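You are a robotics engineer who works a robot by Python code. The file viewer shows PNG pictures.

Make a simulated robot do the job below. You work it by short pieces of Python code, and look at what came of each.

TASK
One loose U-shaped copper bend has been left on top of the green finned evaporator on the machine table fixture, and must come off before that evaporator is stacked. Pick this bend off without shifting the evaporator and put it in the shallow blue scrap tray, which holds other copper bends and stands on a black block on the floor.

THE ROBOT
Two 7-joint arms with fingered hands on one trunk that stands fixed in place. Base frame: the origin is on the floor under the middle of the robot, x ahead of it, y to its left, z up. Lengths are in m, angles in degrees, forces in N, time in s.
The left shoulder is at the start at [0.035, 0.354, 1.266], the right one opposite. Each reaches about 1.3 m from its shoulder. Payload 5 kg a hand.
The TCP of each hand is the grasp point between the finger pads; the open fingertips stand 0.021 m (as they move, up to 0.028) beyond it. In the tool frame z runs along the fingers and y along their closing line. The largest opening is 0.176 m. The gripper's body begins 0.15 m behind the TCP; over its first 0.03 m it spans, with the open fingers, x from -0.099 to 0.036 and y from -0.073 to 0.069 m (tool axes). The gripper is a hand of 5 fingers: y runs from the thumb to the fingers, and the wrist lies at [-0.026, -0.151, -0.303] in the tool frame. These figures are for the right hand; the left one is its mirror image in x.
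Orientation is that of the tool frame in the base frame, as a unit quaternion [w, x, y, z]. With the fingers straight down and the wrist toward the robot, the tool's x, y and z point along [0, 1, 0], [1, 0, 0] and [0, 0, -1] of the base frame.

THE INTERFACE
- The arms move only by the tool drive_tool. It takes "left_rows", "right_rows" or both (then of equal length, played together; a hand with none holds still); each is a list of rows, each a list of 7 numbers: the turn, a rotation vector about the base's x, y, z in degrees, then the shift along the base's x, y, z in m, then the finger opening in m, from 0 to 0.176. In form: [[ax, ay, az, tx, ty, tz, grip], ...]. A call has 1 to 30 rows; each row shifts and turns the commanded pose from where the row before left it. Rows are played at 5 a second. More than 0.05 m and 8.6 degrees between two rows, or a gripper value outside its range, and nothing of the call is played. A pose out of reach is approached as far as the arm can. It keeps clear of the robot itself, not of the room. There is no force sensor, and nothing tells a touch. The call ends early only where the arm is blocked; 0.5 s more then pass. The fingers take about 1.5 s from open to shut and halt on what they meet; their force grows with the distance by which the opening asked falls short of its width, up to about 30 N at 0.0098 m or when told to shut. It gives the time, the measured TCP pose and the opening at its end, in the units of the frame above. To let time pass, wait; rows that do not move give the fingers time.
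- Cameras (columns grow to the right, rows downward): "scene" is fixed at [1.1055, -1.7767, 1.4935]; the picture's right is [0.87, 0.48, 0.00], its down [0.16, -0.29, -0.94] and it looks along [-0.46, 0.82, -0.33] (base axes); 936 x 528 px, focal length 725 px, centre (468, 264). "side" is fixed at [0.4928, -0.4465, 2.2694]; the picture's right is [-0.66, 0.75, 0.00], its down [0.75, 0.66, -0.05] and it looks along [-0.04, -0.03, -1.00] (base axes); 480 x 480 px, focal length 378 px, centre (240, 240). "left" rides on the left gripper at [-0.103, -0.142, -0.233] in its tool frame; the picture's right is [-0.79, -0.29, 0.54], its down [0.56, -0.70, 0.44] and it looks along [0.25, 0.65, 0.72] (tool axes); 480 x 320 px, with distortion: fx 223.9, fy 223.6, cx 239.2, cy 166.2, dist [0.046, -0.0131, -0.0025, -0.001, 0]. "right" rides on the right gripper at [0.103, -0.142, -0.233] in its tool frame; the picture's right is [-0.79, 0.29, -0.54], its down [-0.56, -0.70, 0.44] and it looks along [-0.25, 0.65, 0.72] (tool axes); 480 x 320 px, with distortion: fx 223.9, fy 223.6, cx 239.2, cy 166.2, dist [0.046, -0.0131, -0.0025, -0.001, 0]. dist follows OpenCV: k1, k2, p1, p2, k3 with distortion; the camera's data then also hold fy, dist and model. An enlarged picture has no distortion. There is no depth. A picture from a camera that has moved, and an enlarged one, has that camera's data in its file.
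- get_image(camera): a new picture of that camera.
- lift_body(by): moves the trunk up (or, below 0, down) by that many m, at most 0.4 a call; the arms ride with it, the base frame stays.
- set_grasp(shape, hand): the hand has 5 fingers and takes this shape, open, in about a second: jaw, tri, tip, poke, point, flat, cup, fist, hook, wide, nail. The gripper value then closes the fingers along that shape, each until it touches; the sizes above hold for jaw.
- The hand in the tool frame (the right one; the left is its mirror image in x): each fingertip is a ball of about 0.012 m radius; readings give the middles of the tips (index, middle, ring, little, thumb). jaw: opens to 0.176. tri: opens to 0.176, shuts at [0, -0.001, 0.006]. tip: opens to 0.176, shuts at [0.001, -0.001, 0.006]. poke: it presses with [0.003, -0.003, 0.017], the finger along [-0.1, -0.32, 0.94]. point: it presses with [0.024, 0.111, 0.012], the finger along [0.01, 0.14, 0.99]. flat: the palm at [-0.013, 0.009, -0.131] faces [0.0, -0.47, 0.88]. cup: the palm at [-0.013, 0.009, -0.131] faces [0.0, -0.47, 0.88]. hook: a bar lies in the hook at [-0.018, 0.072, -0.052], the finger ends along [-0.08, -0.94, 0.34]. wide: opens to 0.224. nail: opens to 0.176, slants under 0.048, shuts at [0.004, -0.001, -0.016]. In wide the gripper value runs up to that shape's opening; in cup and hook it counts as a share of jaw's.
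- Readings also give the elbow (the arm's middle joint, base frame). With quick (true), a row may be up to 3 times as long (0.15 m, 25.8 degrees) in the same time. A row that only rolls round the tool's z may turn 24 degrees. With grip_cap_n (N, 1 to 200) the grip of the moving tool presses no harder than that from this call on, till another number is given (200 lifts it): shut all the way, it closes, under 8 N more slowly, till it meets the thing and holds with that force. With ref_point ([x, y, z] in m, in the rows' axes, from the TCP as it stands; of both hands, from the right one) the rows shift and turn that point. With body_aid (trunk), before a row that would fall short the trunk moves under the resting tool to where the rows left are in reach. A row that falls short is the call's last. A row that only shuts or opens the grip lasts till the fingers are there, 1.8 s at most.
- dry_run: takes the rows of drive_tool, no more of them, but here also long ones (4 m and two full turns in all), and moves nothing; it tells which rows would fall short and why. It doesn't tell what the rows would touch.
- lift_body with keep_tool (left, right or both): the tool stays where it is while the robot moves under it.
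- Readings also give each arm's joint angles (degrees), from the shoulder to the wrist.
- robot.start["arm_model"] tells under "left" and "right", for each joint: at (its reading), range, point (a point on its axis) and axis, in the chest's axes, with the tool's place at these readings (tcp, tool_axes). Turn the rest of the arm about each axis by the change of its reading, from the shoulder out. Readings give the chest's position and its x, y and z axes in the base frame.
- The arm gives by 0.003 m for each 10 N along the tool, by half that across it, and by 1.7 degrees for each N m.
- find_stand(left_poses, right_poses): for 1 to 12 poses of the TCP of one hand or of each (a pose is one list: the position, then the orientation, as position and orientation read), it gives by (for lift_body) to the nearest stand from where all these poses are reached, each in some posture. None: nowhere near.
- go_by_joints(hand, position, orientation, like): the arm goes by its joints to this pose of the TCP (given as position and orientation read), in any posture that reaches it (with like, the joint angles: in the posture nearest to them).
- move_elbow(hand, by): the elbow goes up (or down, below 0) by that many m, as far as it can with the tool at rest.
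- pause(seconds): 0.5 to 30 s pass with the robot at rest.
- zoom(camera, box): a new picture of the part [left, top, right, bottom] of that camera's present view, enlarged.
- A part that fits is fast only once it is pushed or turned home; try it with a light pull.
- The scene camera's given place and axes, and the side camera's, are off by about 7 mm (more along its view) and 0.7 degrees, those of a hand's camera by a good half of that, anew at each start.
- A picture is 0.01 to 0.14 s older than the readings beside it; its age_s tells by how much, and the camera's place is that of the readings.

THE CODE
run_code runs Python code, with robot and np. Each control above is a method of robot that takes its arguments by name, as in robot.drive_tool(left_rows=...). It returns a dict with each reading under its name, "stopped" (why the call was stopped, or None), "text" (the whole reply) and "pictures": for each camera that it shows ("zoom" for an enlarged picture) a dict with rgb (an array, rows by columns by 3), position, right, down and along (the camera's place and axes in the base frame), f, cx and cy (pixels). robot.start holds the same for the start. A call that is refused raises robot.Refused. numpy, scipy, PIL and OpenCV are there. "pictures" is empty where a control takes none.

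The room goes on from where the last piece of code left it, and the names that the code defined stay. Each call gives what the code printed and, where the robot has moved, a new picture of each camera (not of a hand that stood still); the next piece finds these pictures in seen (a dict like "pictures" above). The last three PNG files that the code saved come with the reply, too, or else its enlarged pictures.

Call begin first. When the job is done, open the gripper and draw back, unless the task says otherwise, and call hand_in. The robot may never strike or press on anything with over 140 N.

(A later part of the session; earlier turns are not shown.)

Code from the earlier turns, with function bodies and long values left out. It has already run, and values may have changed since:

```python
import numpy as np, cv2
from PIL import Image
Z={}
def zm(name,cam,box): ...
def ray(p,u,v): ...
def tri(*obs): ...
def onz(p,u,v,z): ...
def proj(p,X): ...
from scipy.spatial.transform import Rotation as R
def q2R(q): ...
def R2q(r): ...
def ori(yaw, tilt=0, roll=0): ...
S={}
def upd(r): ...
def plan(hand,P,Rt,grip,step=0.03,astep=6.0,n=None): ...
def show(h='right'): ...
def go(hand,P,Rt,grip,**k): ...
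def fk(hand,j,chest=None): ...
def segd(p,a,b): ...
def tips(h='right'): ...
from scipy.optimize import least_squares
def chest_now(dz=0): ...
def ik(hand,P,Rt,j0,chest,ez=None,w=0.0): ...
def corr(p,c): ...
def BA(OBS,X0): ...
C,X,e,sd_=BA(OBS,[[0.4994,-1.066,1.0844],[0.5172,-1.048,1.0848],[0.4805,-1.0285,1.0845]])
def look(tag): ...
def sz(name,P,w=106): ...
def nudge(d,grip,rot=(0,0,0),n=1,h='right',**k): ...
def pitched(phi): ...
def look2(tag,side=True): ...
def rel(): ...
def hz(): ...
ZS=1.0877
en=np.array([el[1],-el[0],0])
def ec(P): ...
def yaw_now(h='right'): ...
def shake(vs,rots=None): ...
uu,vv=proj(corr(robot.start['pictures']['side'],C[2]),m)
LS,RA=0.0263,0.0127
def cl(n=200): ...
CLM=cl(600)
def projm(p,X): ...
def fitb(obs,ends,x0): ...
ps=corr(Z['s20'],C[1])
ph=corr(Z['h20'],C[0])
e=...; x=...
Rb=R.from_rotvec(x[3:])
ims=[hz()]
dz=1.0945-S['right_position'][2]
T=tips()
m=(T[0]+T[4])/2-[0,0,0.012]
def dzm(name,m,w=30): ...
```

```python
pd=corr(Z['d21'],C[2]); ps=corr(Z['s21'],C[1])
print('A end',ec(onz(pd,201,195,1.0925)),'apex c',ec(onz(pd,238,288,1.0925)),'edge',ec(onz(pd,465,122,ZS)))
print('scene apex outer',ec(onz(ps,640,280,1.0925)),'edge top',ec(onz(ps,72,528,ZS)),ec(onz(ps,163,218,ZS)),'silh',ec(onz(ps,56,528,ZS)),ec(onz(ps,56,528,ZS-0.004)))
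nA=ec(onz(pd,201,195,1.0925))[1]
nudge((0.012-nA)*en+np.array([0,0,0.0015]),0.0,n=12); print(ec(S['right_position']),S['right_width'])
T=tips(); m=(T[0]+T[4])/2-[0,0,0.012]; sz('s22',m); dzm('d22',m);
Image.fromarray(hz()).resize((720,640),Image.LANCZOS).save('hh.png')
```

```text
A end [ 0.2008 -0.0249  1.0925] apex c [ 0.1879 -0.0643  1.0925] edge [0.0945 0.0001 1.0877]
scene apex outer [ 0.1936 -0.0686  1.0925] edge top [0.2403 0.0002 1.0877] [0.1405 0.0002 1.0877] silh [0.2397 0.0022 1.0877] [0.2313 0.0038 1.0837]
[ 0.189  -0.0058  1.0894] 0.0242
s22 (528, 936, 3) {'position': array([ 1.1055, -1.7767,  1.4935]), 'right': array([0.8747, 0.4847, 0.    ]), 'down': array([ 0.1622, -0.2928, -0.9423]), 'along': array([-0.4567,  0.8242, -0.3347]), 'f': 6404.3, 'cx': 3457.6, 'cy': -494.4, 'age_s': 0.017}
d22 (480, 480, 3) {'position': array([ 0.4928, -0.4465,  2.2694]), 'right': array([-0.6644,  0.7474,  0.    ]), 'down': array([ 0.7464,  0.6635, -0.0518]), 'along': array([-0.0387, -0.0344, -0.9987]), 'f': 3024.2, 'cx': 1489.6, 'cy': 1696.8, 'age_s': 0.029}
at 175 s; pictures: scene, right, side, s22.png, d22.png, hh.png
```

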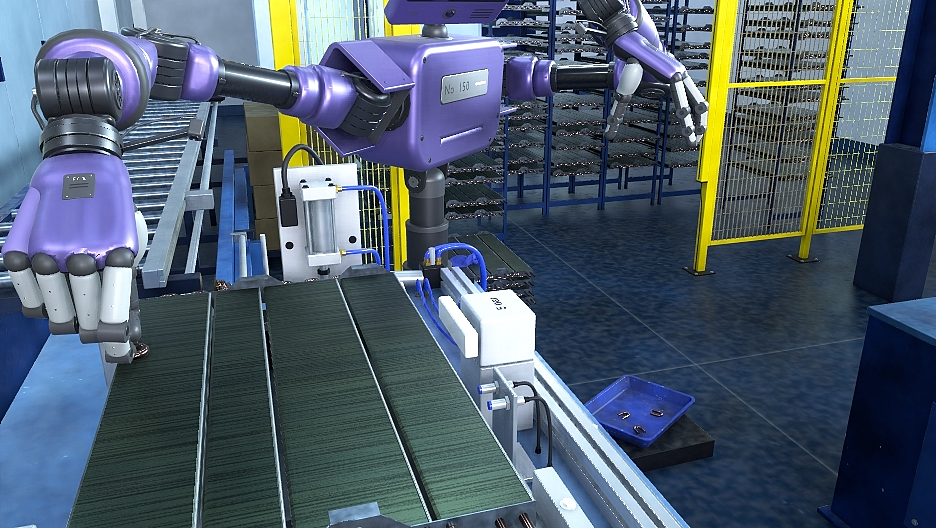

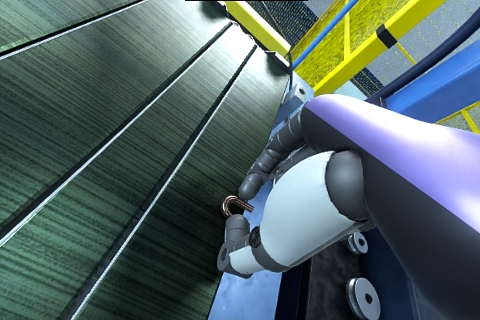

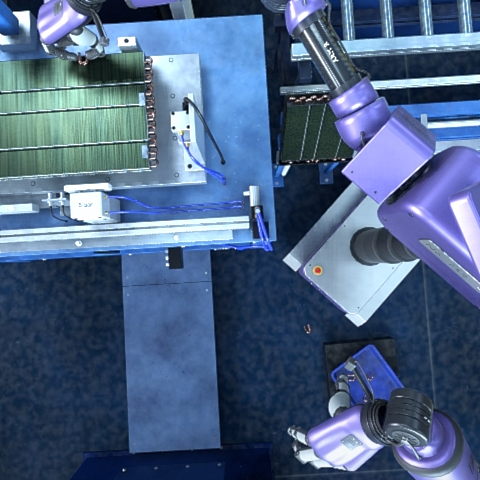

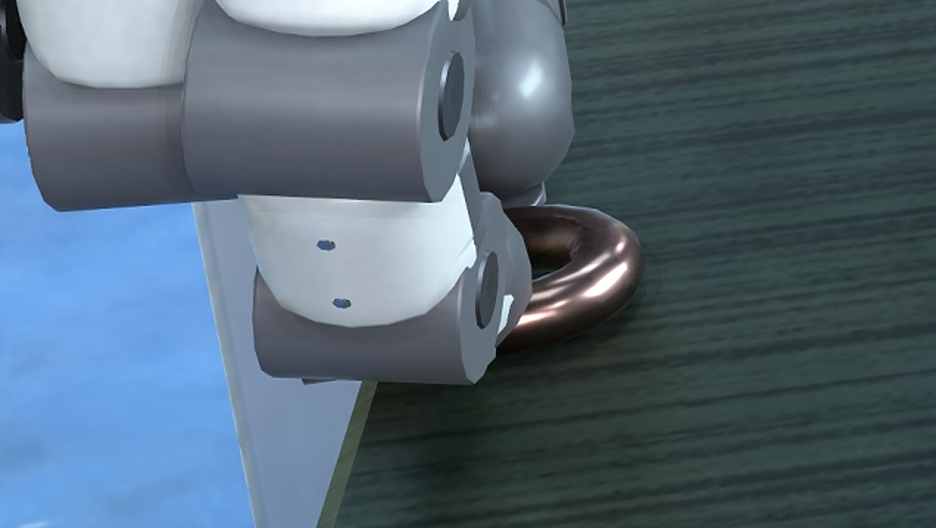

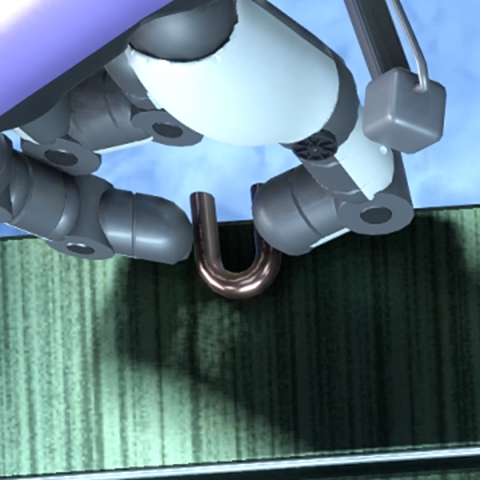

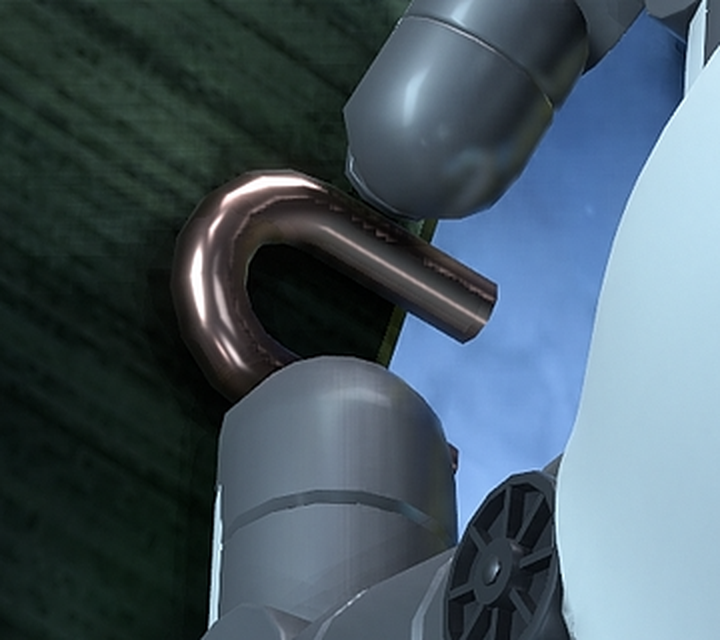

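```python
pd=corr(Z['d22'],C[2]); ps=corr(Z['s22'],C[1])
print('A end',ec(onz(pd,202,192,1.0925)),'B end',ec(onz(pd,263,183,1.0925)),'apex c',ec(onz(pd,239,286,1.0925)),'scene apex outer',ec(onz(ps,643,268,1.0925)))
nudge(0.0055*en+np.array([0,0,0.0005]),0.0,n=4); print(ec(S['right_position']),S['right_width'])
BOXD=[35,10,95,70]; BOXD=[53,28,113,88]
zm('d23','side',BOXD); zm('s23','scene',[72,320,178,380]);
```

```text
A end [0.2009 0.0116 1.0925] B end [0.1761 0.0134 1.0925] apex c [ 0.1879 -0.0284  1.0925] scene apex outer [ 0.1942 -0.0328  1.0925]
[0.1882 0.0011 1.0903] 0.0241
d23 (480, 480, 3) {'position': array([ 0.4928, -0.4465,  2.2694]), 'right': array([-0.6644,  0.7474,  0.    ]), 'down': array([ 0.7464,  0.6635, -0.0518]), 'along': array([-0.0387, -0.0344, -0.9987]), 'f': 3024.2, 'cx': 1496.0, 'cy': 1696.0, 'age_s': 0.029}
s23 (528, 936, 3) {'position': array([ 1.1055, -1.7767,  1.4935]), 'right': array([0.8747, 0.4847, 0.    ]), 'down': array([ 0.1622, -0.2928, -0.9423]), 'along': array([-0.4567,  0.8242, -0.3347]), 'f': 6382.9, 'cx': 3486.4, 'cy': -492.8, 'age_s': 0.017}
at 176 s; pictures: scene, right, side, d23.png, s23.png
```

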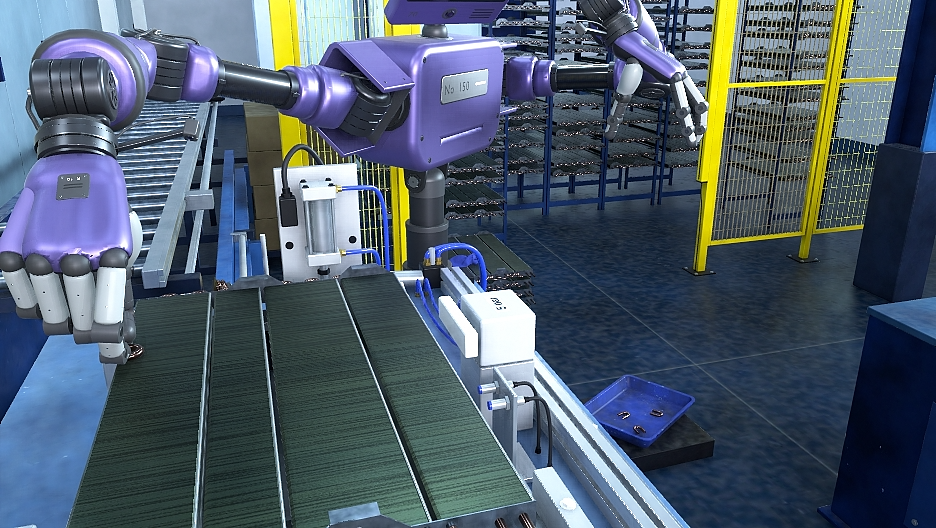

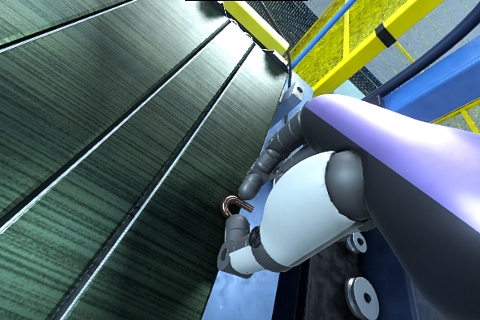

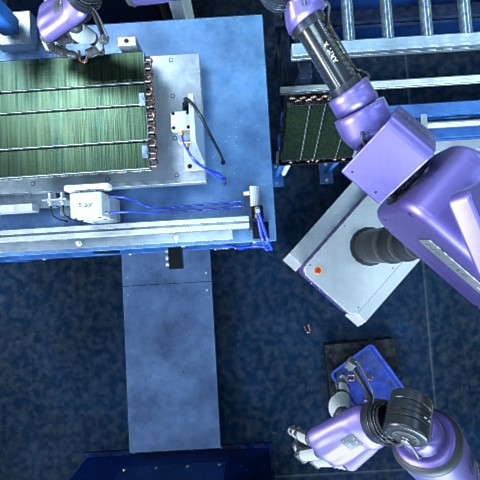

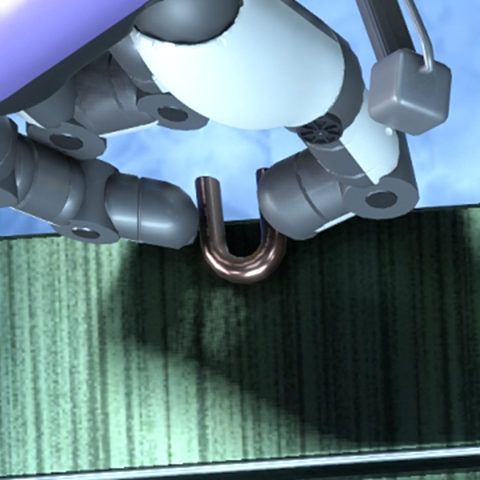

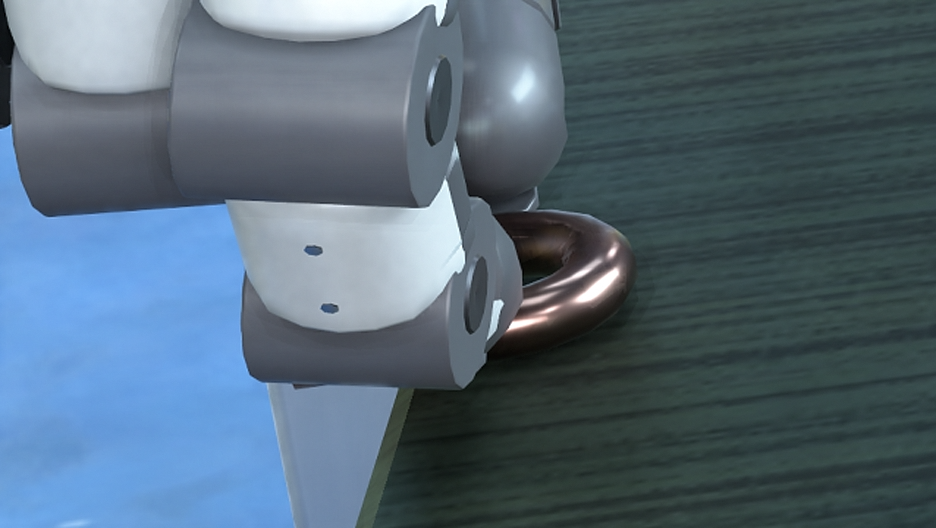

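```python
pd=corr(Z['d23'],C[2]); ps=corr(Z['s23'],C[1])
ao=ec(onz(ps,636,272,1.0925)); print('A end',ec(onz(pd,207,177,1.0925)),'apex c',ec(onz(pd,245,271,1.0925)),'scene apex outer',ao)
if ao[1]<-0.0245:
    upd(robot.drive_tool(right_rows=[[0,0,0,0,0,0,w] for w in (0.024,0.028,0.032,0.036,0.040,0.044,0.044)])); show()
    nudge([0,0,0.05],0.044,n=6); show()
    zm('d24','side',BOXD); zm('s24','scene',[72,320,178,380]);
```

```text
A end [0.2012 0.0175 1.0925] apex c [ 0.1878 -0.0225  1.0925] scene apex outer [ 0.194  -0.0269  1.0925]
stopped None t 178.9 right [0.3486, -1.2701, 1.0903] q [0.003, 0.921, 0.389, -0.001] w 0.0468 
 j [55.7, 113.7, -62.4, 64.1, 107.7, -51.7, -2.4] elb [-0.0907, -0.8257, 1.3881] chest [0.0321, -0.0008, 1.2727] [0.9976, 0.0, -0.0694] 
 tips [0.0028, 0.0349, -0.015] [0.0023, -0.0358, -0.0169]
stopped None t 180.8 right [0.3501, -1.27, 1.1416] q [0.003, 0.921, 0.389, -0.001] w 0.0468 
 j [53.8, 113.5, -55.2, 61.6, 105.9, -57.3, -2.8] elb [-0.0857, -0.8255, 1.396] chest [0.032, -0.0007, 1.2727] [0.9976, 0.0, -0.0693] 
 tips [0.0028, 0.0349, -0.015] [0.0023, -0.0358, -0.0169]
d24 (480, 480, 3) {'position': array([ 0.4928, -0.4465,  2.2694]), 'right': array([-0.6644,  0.7474,  0.    ]), 'down': array([ 0.7464,  0.6635, -0.0518]), 'along': array([-0.0387, -0.0344, -0.9987]), 'f': 3024.2, 'cx': 1496.0, 'cy': 1696.0, 'age_s': 0.03}
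s24 (528, 936, 3) {'position': array([ 1.1055, -1.7767,  1.4935]), 'right': array([0.8747, 0.4847, 0.    ]), 'down': array([ 0.1622, -0.2928, -0.9423]), 'along': array([-0.4567,  0.8242, -0.3347]), 'f': 6382.9, 'cx': 3486.4, 'cy': -492.8, 'age_s': 0.018}
at 181 s; pictures: scene, right, side, d24.png, s24.png
```

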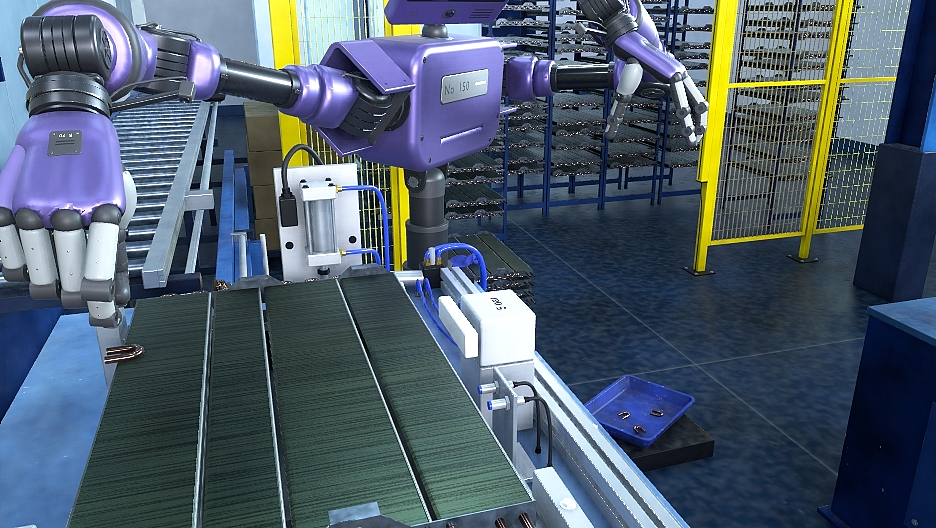

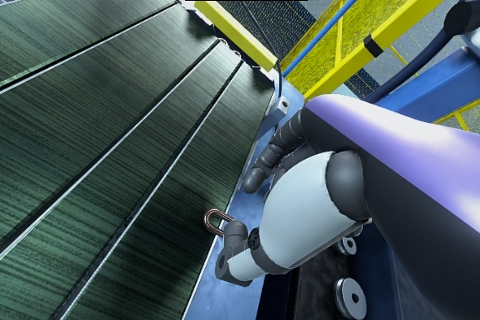

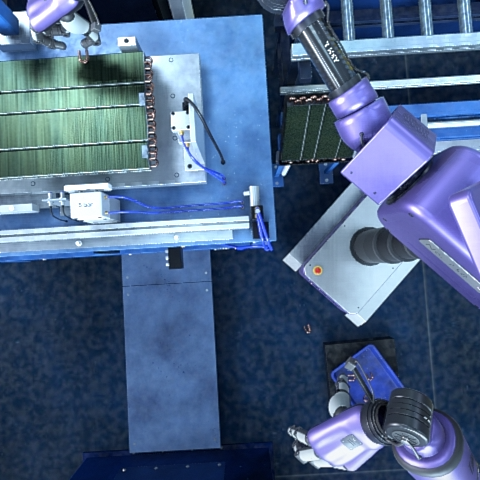

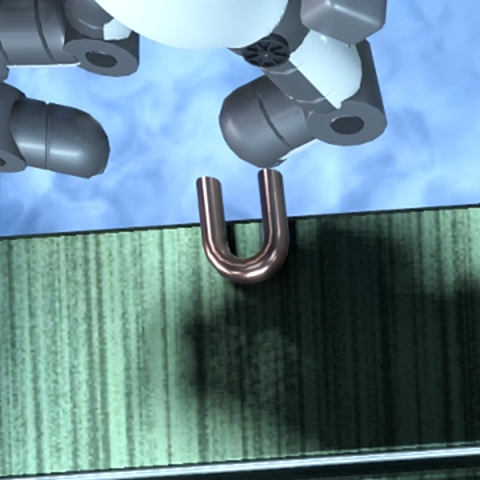

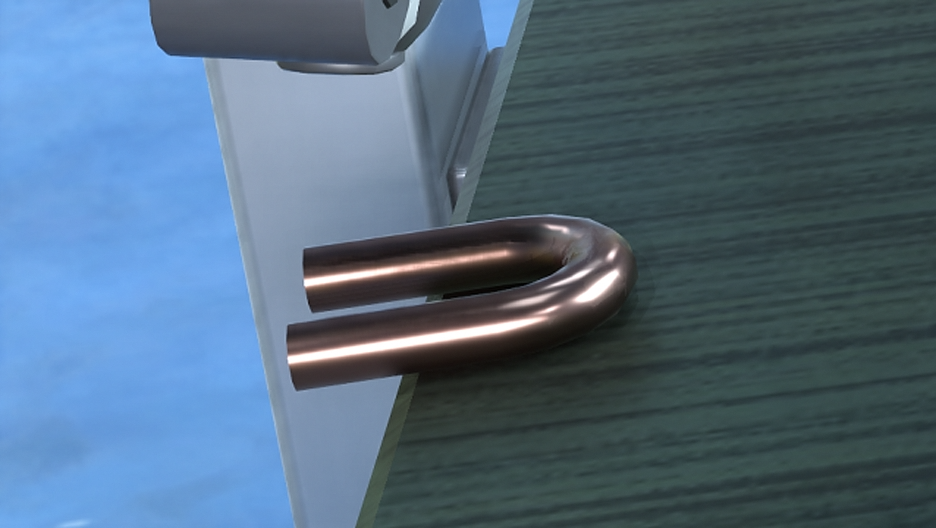

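```python
pd=corr(Z['d24'],C[2]); ps=corr(Z['s24'],C[1])
E1,e1=tri((ps,292,358),(pd,208,178)); E2,e2=tri((ps,306,280),(pd,270,170)); A=onz(pd,246,271,1.0925)
print(ec(E1),e1,ec(E2),e2,ec(A))
mid=(E1+E2)/2; d=E2-E1; a1=np.degrees(np.arctan2(d[1],d[0]))-90; a2=np.degrees(np.arctan2(*(A-mid)[[1,0]])); print(a1,a2)
ua=(a1+a2)/2; u=np.array([np.cos(np.radians(ua)),np.sin(np.radians(ua)),0]); G=mid+0.0065*u; print(ec(G))
Rv=ori(ua-90); yt=Rv.apply([0,1,0])
nudge([0,0,0.025],0.044,n=2)
upd(robot.set_grasp(shape='tip',hand='right'))
upd(robot.drive_tool(right_rows=[[0,0,0,0,0,0,0.046]]*3,grip_cap_n=200)); show()
Pg=G-Rv.apply([0.0004,-0.0008,0])
r=go('right',[Pg[0],Pg[1],1.125],Rv,0.046,step=0.01); rel()
zm('d25','side',BOXD); zm('s25','scene',[72,320,178,380]);
```

```text
[0.2017 0.0174 1.0899] [np.float64(0.0009958543178508292), np.float64(0.000995854317850368)] [0.1765 0.0189 1.09  ] [np.float64(0.0008954812909650269), np.float64(0.0008954812909648881)] [ 0.1874 -0.0225  1.0925]
49.40277117109133 48.395046455244874
[0.1888 0.0117 1.0899]
stopped None t 185.6 right [0.3499, -1.2698, 1.1666] q [0.003, 0.921, 0.389, -0.001] w 0.0463 
 j [50.8, 113.9, -50.7, 60.0, 106.6, -59.5, -3.5] elb [-0.0794, -0.8235, 1.404] chest [0.032, -0.0002, 1.2692] [0.9975, 0.0, -0.071] 
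 tips [0.0, 0.0361, 0.0066] [0.0, -0.0376, 0.0053]
stopped None t 187.1 right [0.3416, -1.2802, 1.1248] q [-0.002, 0.91, 0.414, 0.0] w 0.0461 
 j [54.9, 112.0, -56.3, 57.7, 109.5, -58.2, -10.1] elb [-0.0802, -0.8273, 1.3817] chest [0.0322, -0.0003, 1.2692] [0.9975, 0.0, -0.0711] 
 tips [0.0, 0.0361, 0.0066] [0.0, -0.0376, 0.0053]
TCP [0.3416, -1.2802, 1.1248] w 0.0461 tip z 1.1181 1.1196 along -0.0016 -0.0016 across 0.0374 -0.0363 elb [-0.0802, -0.8273, 1.3817]
d25 (480, 480, 3) {'position': array([ 0.4928, -0.4465,  2.2694]), 'right': array([-0.6644,  0.7474,  0.    ]), 'down': array([ 0.7464,  0.6635, -0.0518]), 'along': array([-0.0387, -0.0344, -0.9987]), 'f': 3024.2, 'cx': 1496.0, 'cy': 1696.0, 'age_s': 0.048}
s25 (528, 936, 3) {'position': array([ 1.1055, -1.7767,  1.4935]), 'right': array([0.8747, 0.4847, 0.    ]), 'down': array([ 0.1622, -0.2928, -0.9423]), 'along': array([-0.4567,  0.8242, -0.3347]), 'f': 6382.9, 'cx': 3486.4, 'cy': -492.8, 'age_s': 0.036}
at 187 s; pictures: scene, right, side, d25.png, s25.png
```

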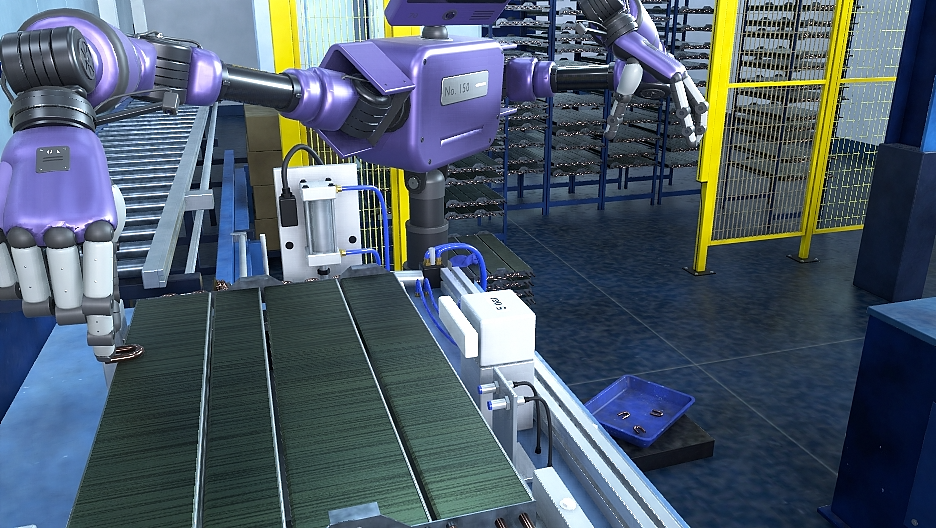

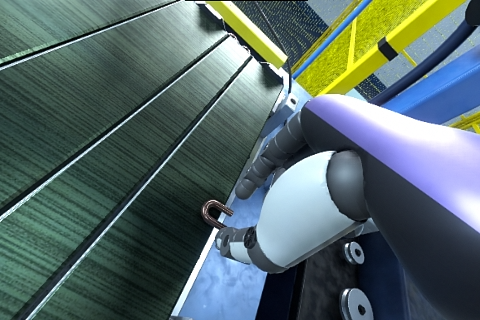

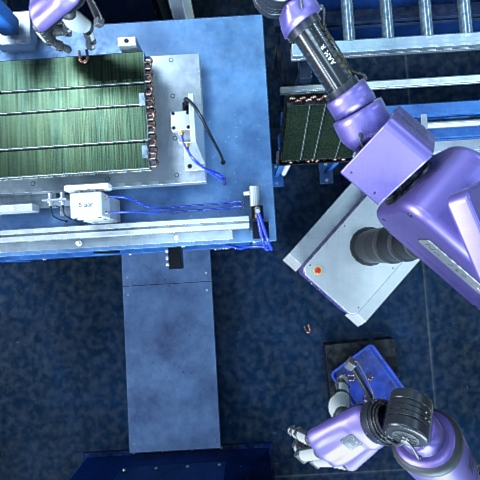

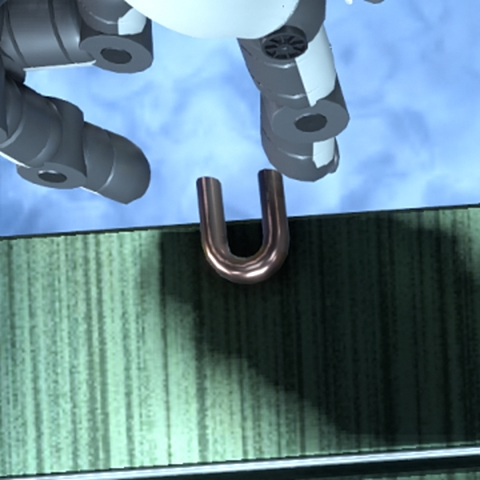

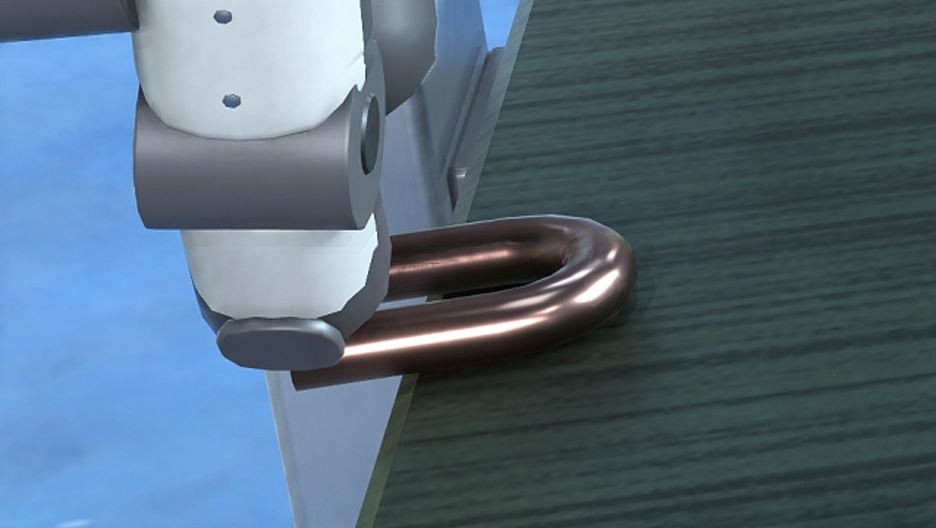

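```python
T=tips(); pd=corr(Z['d25'],C[2]); ps=corr(Z['s25'],C[1]); print(proj(pd,T[0]),proj(pd,T[4]),proj(ps,T[0]),proj(ps,T[4]))
def rel2():
    T=tips(); print('idx',ec(T[0]),'th',ec(T[4]),'along',((T[0]-G)@u).round(4),((T[4]-G)@u).round(4),'across',((T[0]-G)@yt).round(4),((T[4]-G)@yt).round(4),S['right_fingertips'][0],S['right_fingertips'][4],S['right_width'])
ims=[]
for dz in (-0.016,-0.004,-0.002,-0.002):
    nudge([0,0,dz],0.046,n=4 if dz<-0.01 else 2); rel2()
    ims.append(robot.zoom(camera='scene',box=[72,330,178,390])['pictures']['zoom']['rgb'][100:480,100:700])
Image.fromarray(np.vstack([np.hstack(ims[:2]),np.hstack(ims[2:])])).save('seq.png')
zm('d26','side',BOXD); zm('h26','right',[195,178,275,258]);
```

```text
[116.6457 160.981 ] [300.2984 136.0108] [272.1761 239.4784] [319.2196  15.9057]
idx [0.2239 0.0089 1.1021] th [0.152  0.0132 1.1039] along 0.0011 0.0003 across 0.0352 -0.0368 [0.0007, 0.0344, 0.0069] [0.0, -0.0376, 0.0053] 0.0461
idx [0.2241 0.0086 1.101 ] th [0.1526 0.0132 1.1031] along 0.0013 0.0003 across 0.0354 -0.0362 [0.0005, 0.0345, 0.0085] [-0.0005, -0.0371, 0.006] 0.042
idx [0.2251 0.0115 1.1025] th [0.1533 0.0159 1.1021] along -0.0016 -0.0024 across 0.0364 -0.0356 [0.0003, 0.0349, 0.0062] [-0.0005, -0.0371, 0.006] 0.0474
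idx [0.2242 0.0115 1.1021] th [0.1534 0.016  1.1019] along -0.0016 -0.0025 across 0.0354 -0.0355 [0.0004, 0.0338, 0.007] [-0.0005, -0.0371, 0.006] 0.0455
d26 (480, 480, 3) {'position': array([ 0.4928, -0.4465,  2.2694]), 'right': array([-0.6644,  0.7474,  0.    ]), 'down': array([ 0.7464,  0.6635, -0.0518]), 'along': array([-0.0387, -0.0344, -0.9987]), 'f': 3024.2, 'cx': 1496.0, 'cy': 1696.0, 'age_s': 0.032}
h26 (320, 480, 3) {'position': array([ 0.3008, -1.106 ,  1.341 ]), 'right': array([-0.3107, -0.7813,  0.5414]), 'down': array([-0.8894,  0.038 , -0.4555]), 'along': array([ 0.3353, -0.623 , -0.7067]), 'f': 898.8, 'cx': 256.6, 'cy': -47.5, 'age_s': 0.024}
at 191 s; pictures: scene, right, side, seq.png, d26.png, h26.png
```

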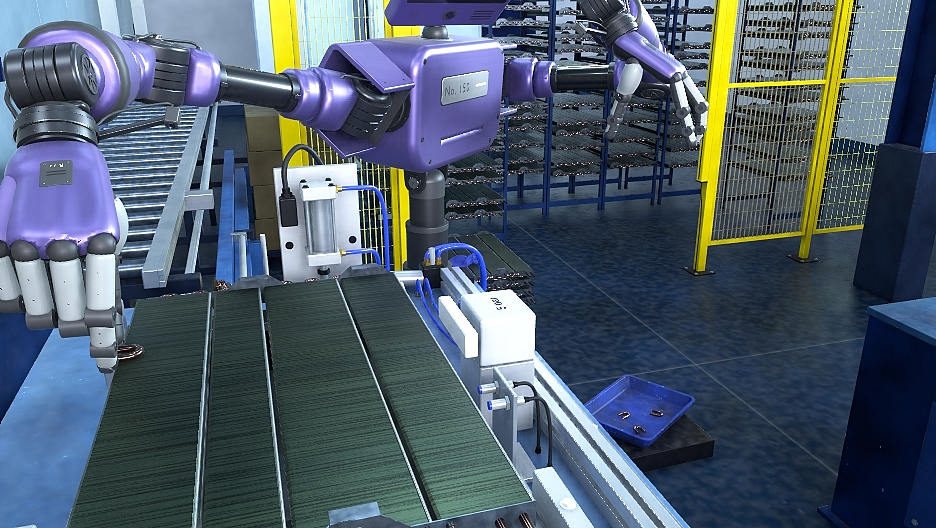

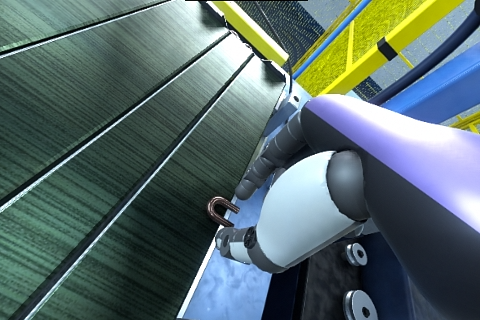

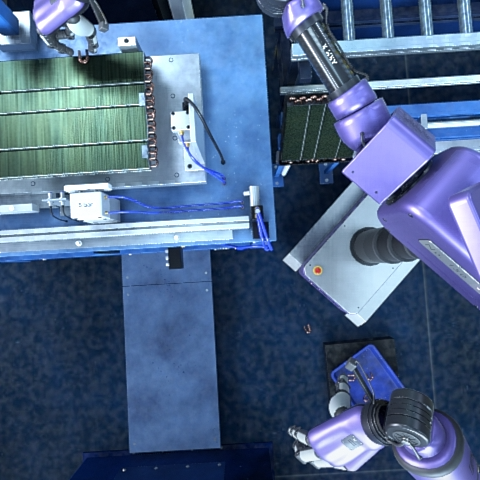

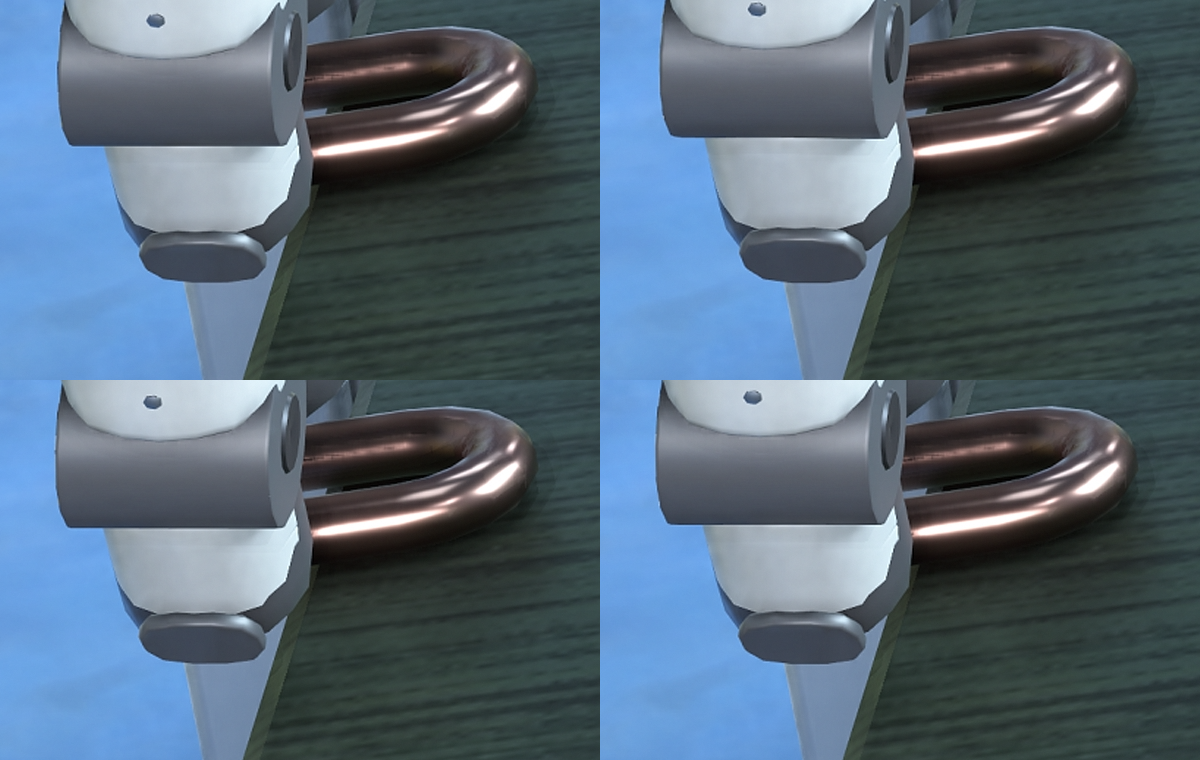

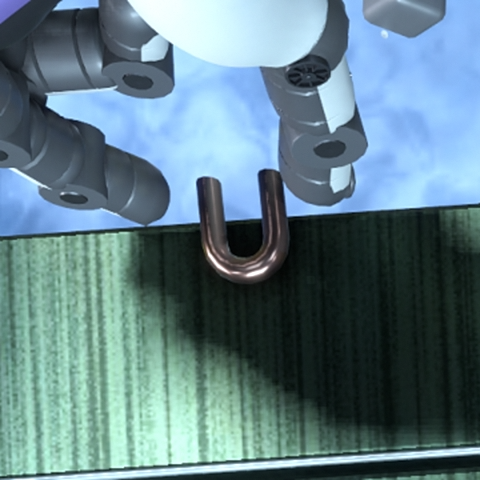

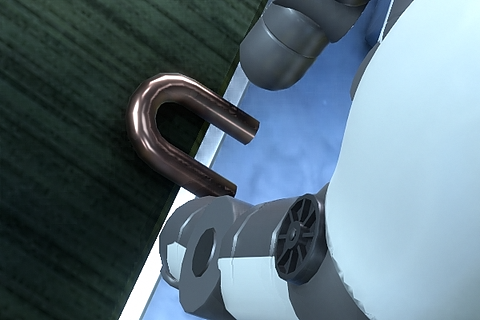

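```python
nudge([0,0,0.012],0.046,n=3); rel2()
nudge([0,0,0.03],0.046,n=3); rel2()
Rp=Rv*R.from_euler('y',-32,degrees=True)
print('cam',ec(G+Rp.apply([0.103,-0.142,-0.233])))
Pg=G-Rp.apply([0.0004,-0.0008,0.0059])
r=go('right',[Pg[0],Pg[1],1.145],Rp,0.046,astep=4); rel2()
r=go('right',[Pg[0],Pg[1],1.118],Rp,0.046,step=0.008); rel2()
zm('d27','side',BOXD); zm('s27','scene',[72,320,178,380]); zm('h27','right',[195,178,275,258]); T27=tips()
for n,c in (('d27',2),('s27',1),('h27',0)):
    p=corr(Z[n],C[c]); print(n,proj(p,T27[0]),proj(p,T27[4]),proj(p,E1),proj(p,E2))
```

```text
idx [0.2219 0.0106 1.1064] th [0.1508 0.0155 1.1074] along -0.0005 -0.0019 across 0.0332 -0.0381 [0.0008, 0.0342, 0.0066] [-0.0005, -0.0371, 0.006] 0.0462
idx [0.222  0.0092 1.1358] th [0.1509 0.0141 1.1368] along 0.0008 -0.0005 across 0.0333 -0.0379 [0.0008, 0.0342, 0.0066] [-0.0005, -0.0371, 0.006] 0.0462
cam [ 0.0364 -0.1918  1.2329]
stopped None t 196.7 right [0.345, -1.2766, 1.146] q [0.116, 0.875, 0.398, -0.251] w 0.0462 
 j [35.1, 120.6, -51.0, 80.4, 77.0, -49.8, 16.2] elb [-0.0658, -0.7984, 1.4787] chest [0.0332, 0.0001, 1.2702] [0.9975, 0.0, -0.0702] 
 tips [0.0008, 0.0342, 0.0066] [-0.0005, -0.0371, 0.006]
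idx [0.2244 0.0093 1.1401] th [0.1533 0.0138 1.1411] along 0.0006 -0.0003 across 0.0358 -0.0355 [0.0008, 0.0342, 0.0066] [-0.0005, -0.0371, 0.006] 0.0462
stopped None t 197.9 right [0.3426, -1.2772, 1.1169] q [0.116, 0.875, 0.398, -0.251] w 0.0462 
 j [35.4, 119.9, -53.6, 81.5, 75.1, -47.8, 18.9] elb [-0.0666, -0.8016, 1.4695] chest [0.0331, 0.0001, 1.2702] [0.9975, 0.0, -0.07] 
 tips [0.0008, 0.0342, 0.0066] [-0.0005, -0.0371, 0.006]
idx [0.2231 0.0114 1.111 ] th [0.152  0.0159 1.112 ] along -0.0015 -0.0023 across 0.0344 -0.0369 [0.0008, 0.0342, 0.0066] [-0.0005, -0.0371, 0.006] 0.0462
d27 (480, 480, 3) {'position': array([ 0.4928, -0.4465,  2.2694]), 'right': array([-0.6644,  0.7474,  0.    ]), 'down': array([ 0.7464,  0.6635, -0.0518]), 'along': array([-0.0387, -0.0344, -0.9987]), 'f': 3024.2, 'cx': 1496.0, 'cy': 1696.0, 'age_s': 0.05}
s27 (528, 936, 3) {'position': array([ 1.1055, -1.7767,  1.4935]), 'right': array([0.8747, 0.4847, 0.    ]), 'down': array([ 0.1622, -0.2928, -0.9423]), 'along': array([-0.4567,  0.8242, -0.3347]), 'f': 6382.9, 'cx': 3486.4, 'cy': -492.8, 'age_s': 0.038}
h27 (320, 480, 3) {'position': array([ 0.3739, -1.024 ,  1.2607]), 'right': array([-0.0365, -0.4757,  0.8789]), 'down': array([-0.9942, -0.0726, -0.0805]), 'along': array([ 0.1021, -0.8766, -0.4702]), 'f': 898.8, 'cx': 256.6, 'cy': -47.5, 'age_s': 0.042}
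d27 [132.5797 170.2192] [309.5739 144.9562] [208.572  180.8994] [270.5041 172.6242]
s27 [283.8772 277.7086] [322.6491  63.8043] [284.2143 355.5538] [299.1402 277.8241]
h27 [268.2048  57.6138] [207.068  243.4896] [203.4166 116.3884] [179.545  179.0706]
at 198 s; pictures: scene, right, side, d27.png, s27.png, h27.png
```

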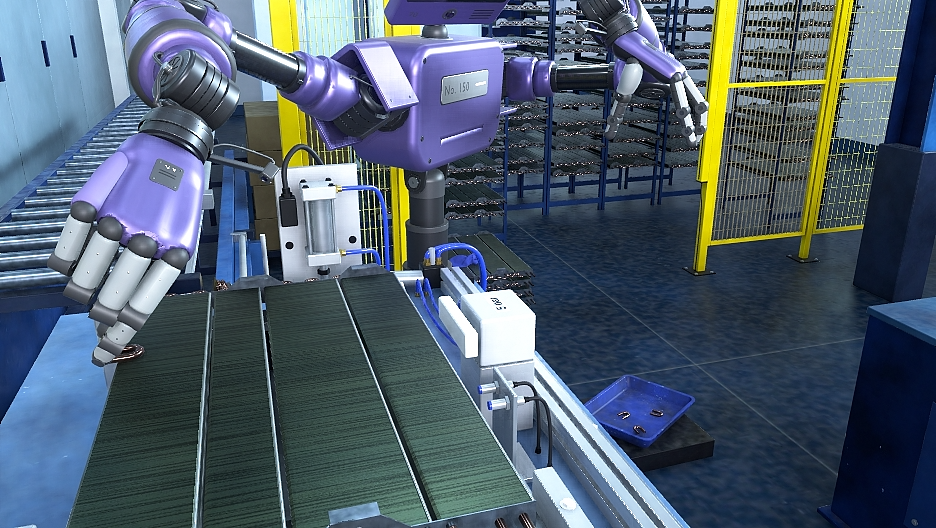

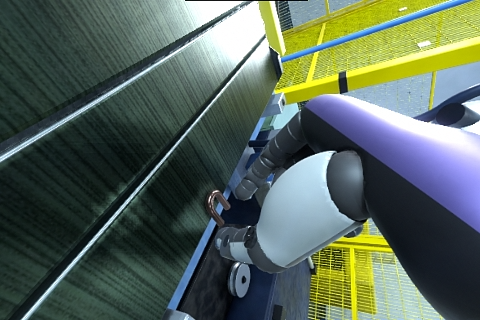

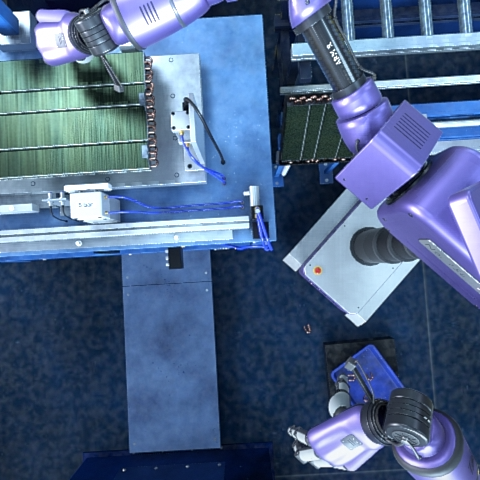

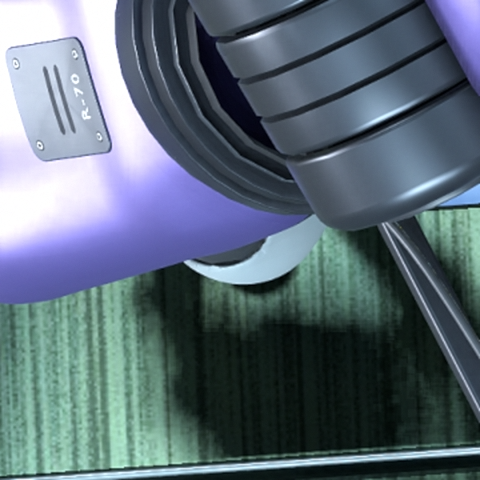

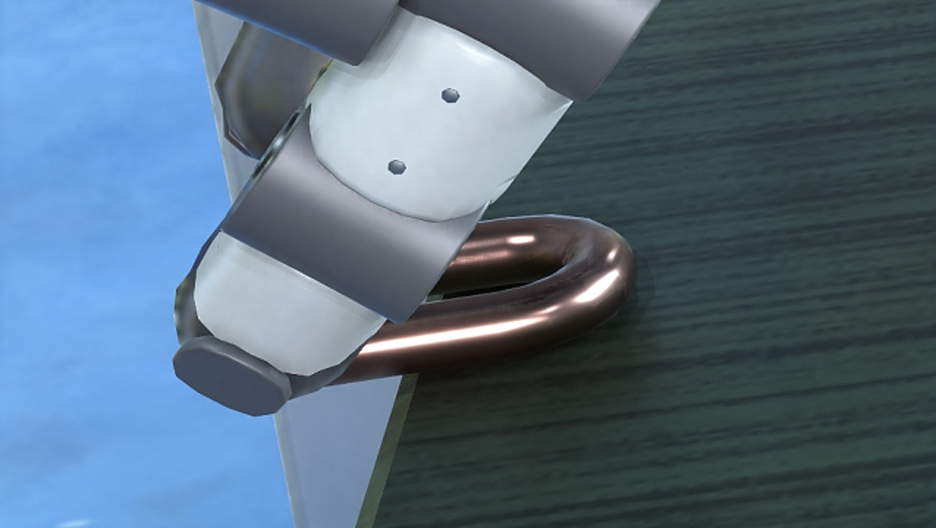

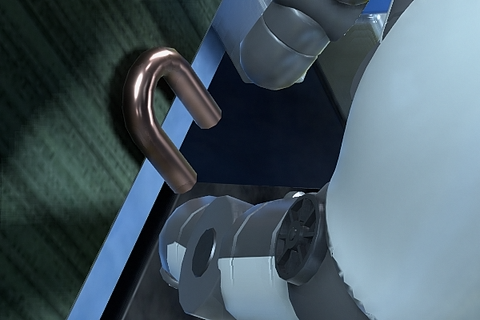

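```python
ims=[]
def sc_crop(): return robot.zoom(camera='scene',box=[72,330,178,390])['pictures']['zoom']['rgb'][100:480,100:700]
for dz in (-0.009,-0.003,-0.002,-0.002):
    z0=S['right_position'][2]
    nudge(np.array([0,0,dz])+(0.001*yt if dz<-0.005 else 0),0.046,n=3); rel2(); ims.append(sc_crop())
Image.fromarray(np.vstack([np.hstack(ims[:2]),np.hstack(ims[2:])])).save('seq.png')
zm('h28','right',[195,178,275,258]);
```

```text
idx [0.2248 0.0114 1.1021] th [0.1537 0.016  1.1034] along -0.0015 -0.0025 across 0.036 -0.0353 [0.0008, 0.0342, 0.0066] [-0.0005, -0.0371, 0.006] 0.0462
idx [0.2239 0.0108 1.0999] th [0.1528 0.0153 1.101 ] along -0.0008 -0.0018 across 0.0352 -0.0361 [0.0008, 0.0342, 0.0066] [-0.0005, -0.0371, 0.006] 0.0462
idx [0.224  0.011  1.0971] th [0.1528 0.0155 1.0982] along -0.001 -0.002 across 0.0352 -0.0361 [0.0008, 0.0342, 0.0066] [-0.0005, -0.0371, 0.006] 0.0462
idx [0.2249 0.0114 1.095 ] th [0.1537 0.0159 1.0961] along -0.0015 -0.0024 across 0.0361 -0.0352 [0.0008, 0.0342, 0.0066] [-0.0005, -0.0371, 0.006] 0.0463
h28 (320, 480, 3) {'position': array([ 0.3757, -1.0255,  1.244 ]), 'right': array([-0.0373, -0.4771,  0.8781]), 'down': array([-0.9941, -0.0717, -0.0812]), 'along': array([ 0.1016, -0.8759, -0.4716]), 'f': 898.8, 'cx': 256.6, 'cy': -47.5, 'age_s': 0.026}
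at 202 s; pictures: scene, right, side, seq.png, h28.png
```

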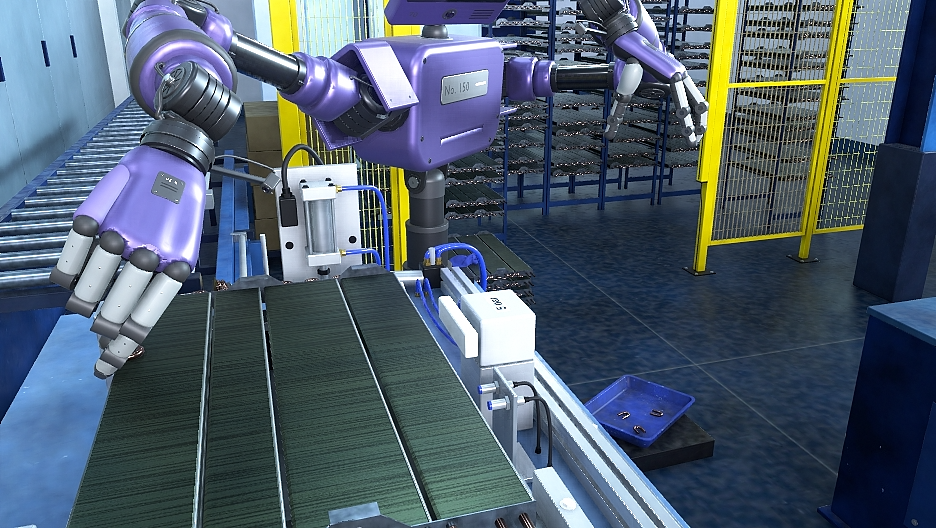

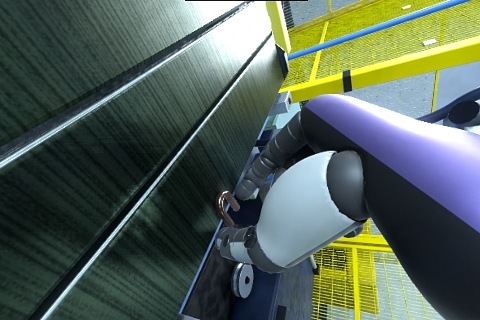

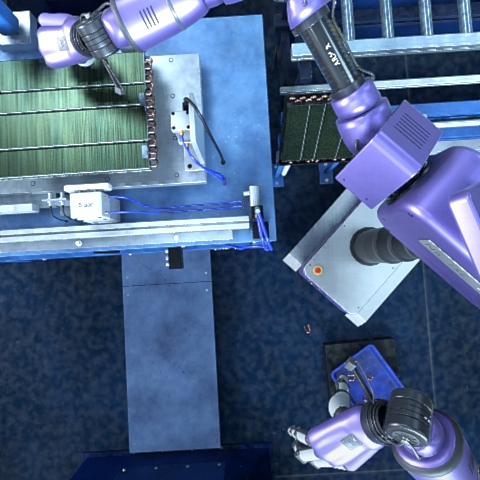

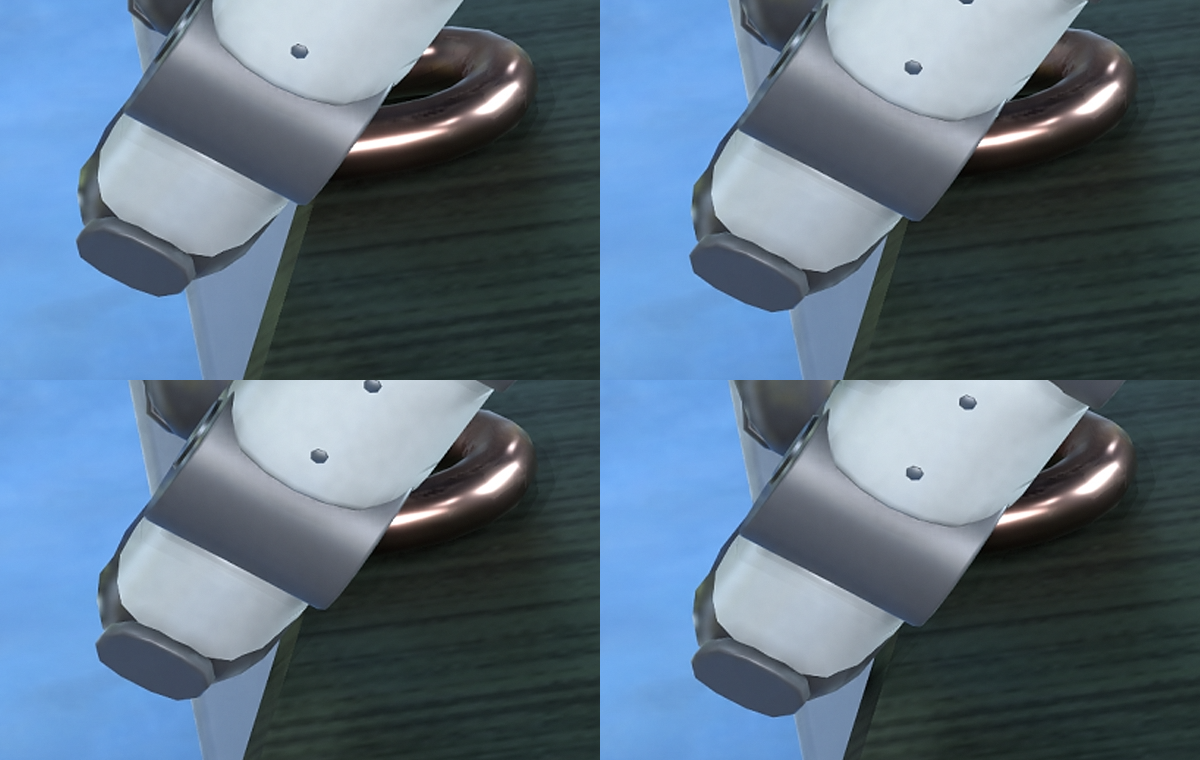

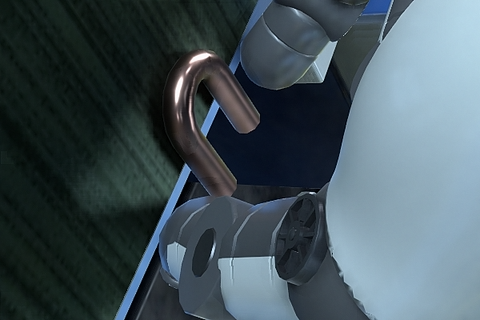

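```python
h6,h7,h8=[corr(Z[n],C[0]) for n in ('h26','h27','h28')]
Ea,ea=tri((h6,252,132),(h7,210,119),(h8,249,125)); print(ec(Ea),ea)
for p,uv in ((h6,(252,132)),(h7,(210,119)),(h8,(249,125)),(h7,(186,184))): print(ec(onz(p,*uv,1.0925)))
T=tips(); print(ec(T[0]),ec(T[4]),proj(h8,T[0]),proj(h8,T[4]))
zm('s28','scene',[72,330,178,390]); print(proj(corr(Z['s28'],C[1]),T[0]))
print(ec(tri((corr(Z['s28'],C[1]),285,318),(h8,271,58))[0]), ec(tri((corr(Z['s24'],C[1]),292,358),(h8,249,125))[0]))
```

```text
[0.1999 0.0161 1.0936] [np.float64(0.0009986693847918034), np.float64(0.0004166635203551947), np.float64(0.0008687812928971741)]
[0.2018 0.0164 1.0925]
[0.2011 0.0181 1.0925]
[0.1999 0.017  1.0925]
[0.1753 0.02   1.0925]
[0.2249 0.0114 1.095 ] [0.1537 0.0159 1.0961] [271.07    58.5156] [210.7946 245.245 ]
s28 (528, 936, 3) {'position': array([ 1.1055, -1.7767,  1.4935]), 'right': array([0.8747, 0.4847, 0.    ]), 'down': array([ 0.1622, -0.2928, -0.9423]), 'along': array([-0.4567,  0.8242, -0.3347]), 'f': 6382.9, 'cx': 3486.4, 'cy': -580.8, 'age_s': 0.022}
[302.0333 302.6217]
[0.2267 0.0133 1.0938] [0.2014 0.0176 1.0904]
at 202 s; pictures: s28.png
```

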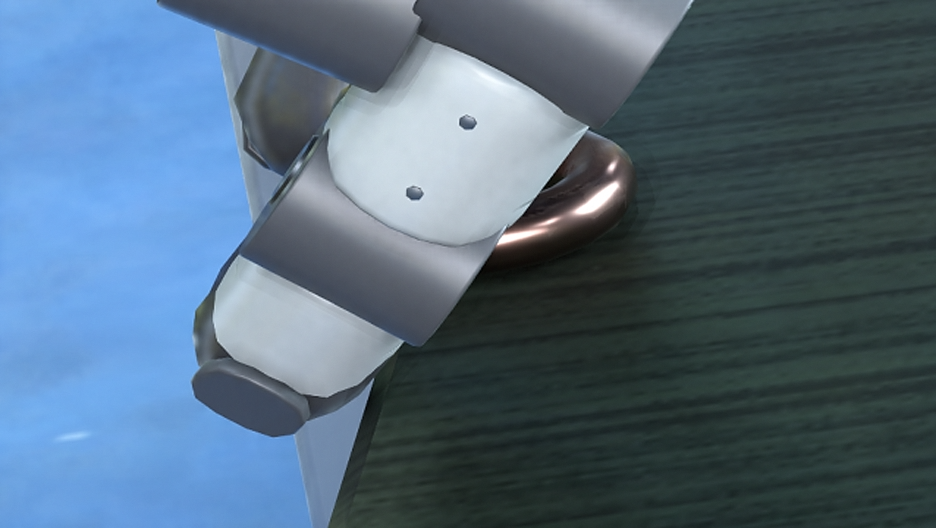

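```python
nudge([0,0,0.003],0.046,n=2); nudge(0.0028*u+0.0003*yt,0.046,n=2); rel2()
ims=[]
def hz2(): return robot.zoom(camera='right',box=[200,180,270,245])['pictures']['zoom']['rgb'][:,60:420]
ims.append(hz2())
upd(robot.drive_tool(right_rows=[[0,0,0,0,0,0,0.0]]*4,grip_cap_n=3)); rel2(); ims.append(hz2())
Image.fromarray(np.hstack(ims)).resize((540*len(ims),480),Image.LANCZOS).save('seq.png')
zm('s29','scene',[72,320,178,380]);
```

```text
idx [0.2241 0.0091 1.0971] th [0.1529 0.0136 1.0982] along 0.0009 -0.0001 across 0.0354 -0.0359 [0.0008, 0.0342, 0.0066] [-0.0005, -0.0371, 0.006] 0.0463
idx [0.2194 0.0098 1.0963] th [0.1611 0.0114 1.098 ] along 0.0004 0.0016 across 0.0307 -0.0276 [0.0008, 0.0295, 0.0075] [0.0011, -0.0288, 0.0053] 0.0298
s29 (528, 936, 3) {'position': array([ 1.1055, -1.7767,  1.4935]), 'right': array([0.8747, 0.4847, 0.    ]), 'down': array([ 0.1622, -0.2928, -0.9423]), 'along': array([-0.4567,  0.8242, -0.3347]), 'f': 6382.9, 'cx': 3486.4, 'cy': -492.8, 'age_s': 0.023}
at 206 s; pictures: scene, right, side, seq.png, s29.png
```

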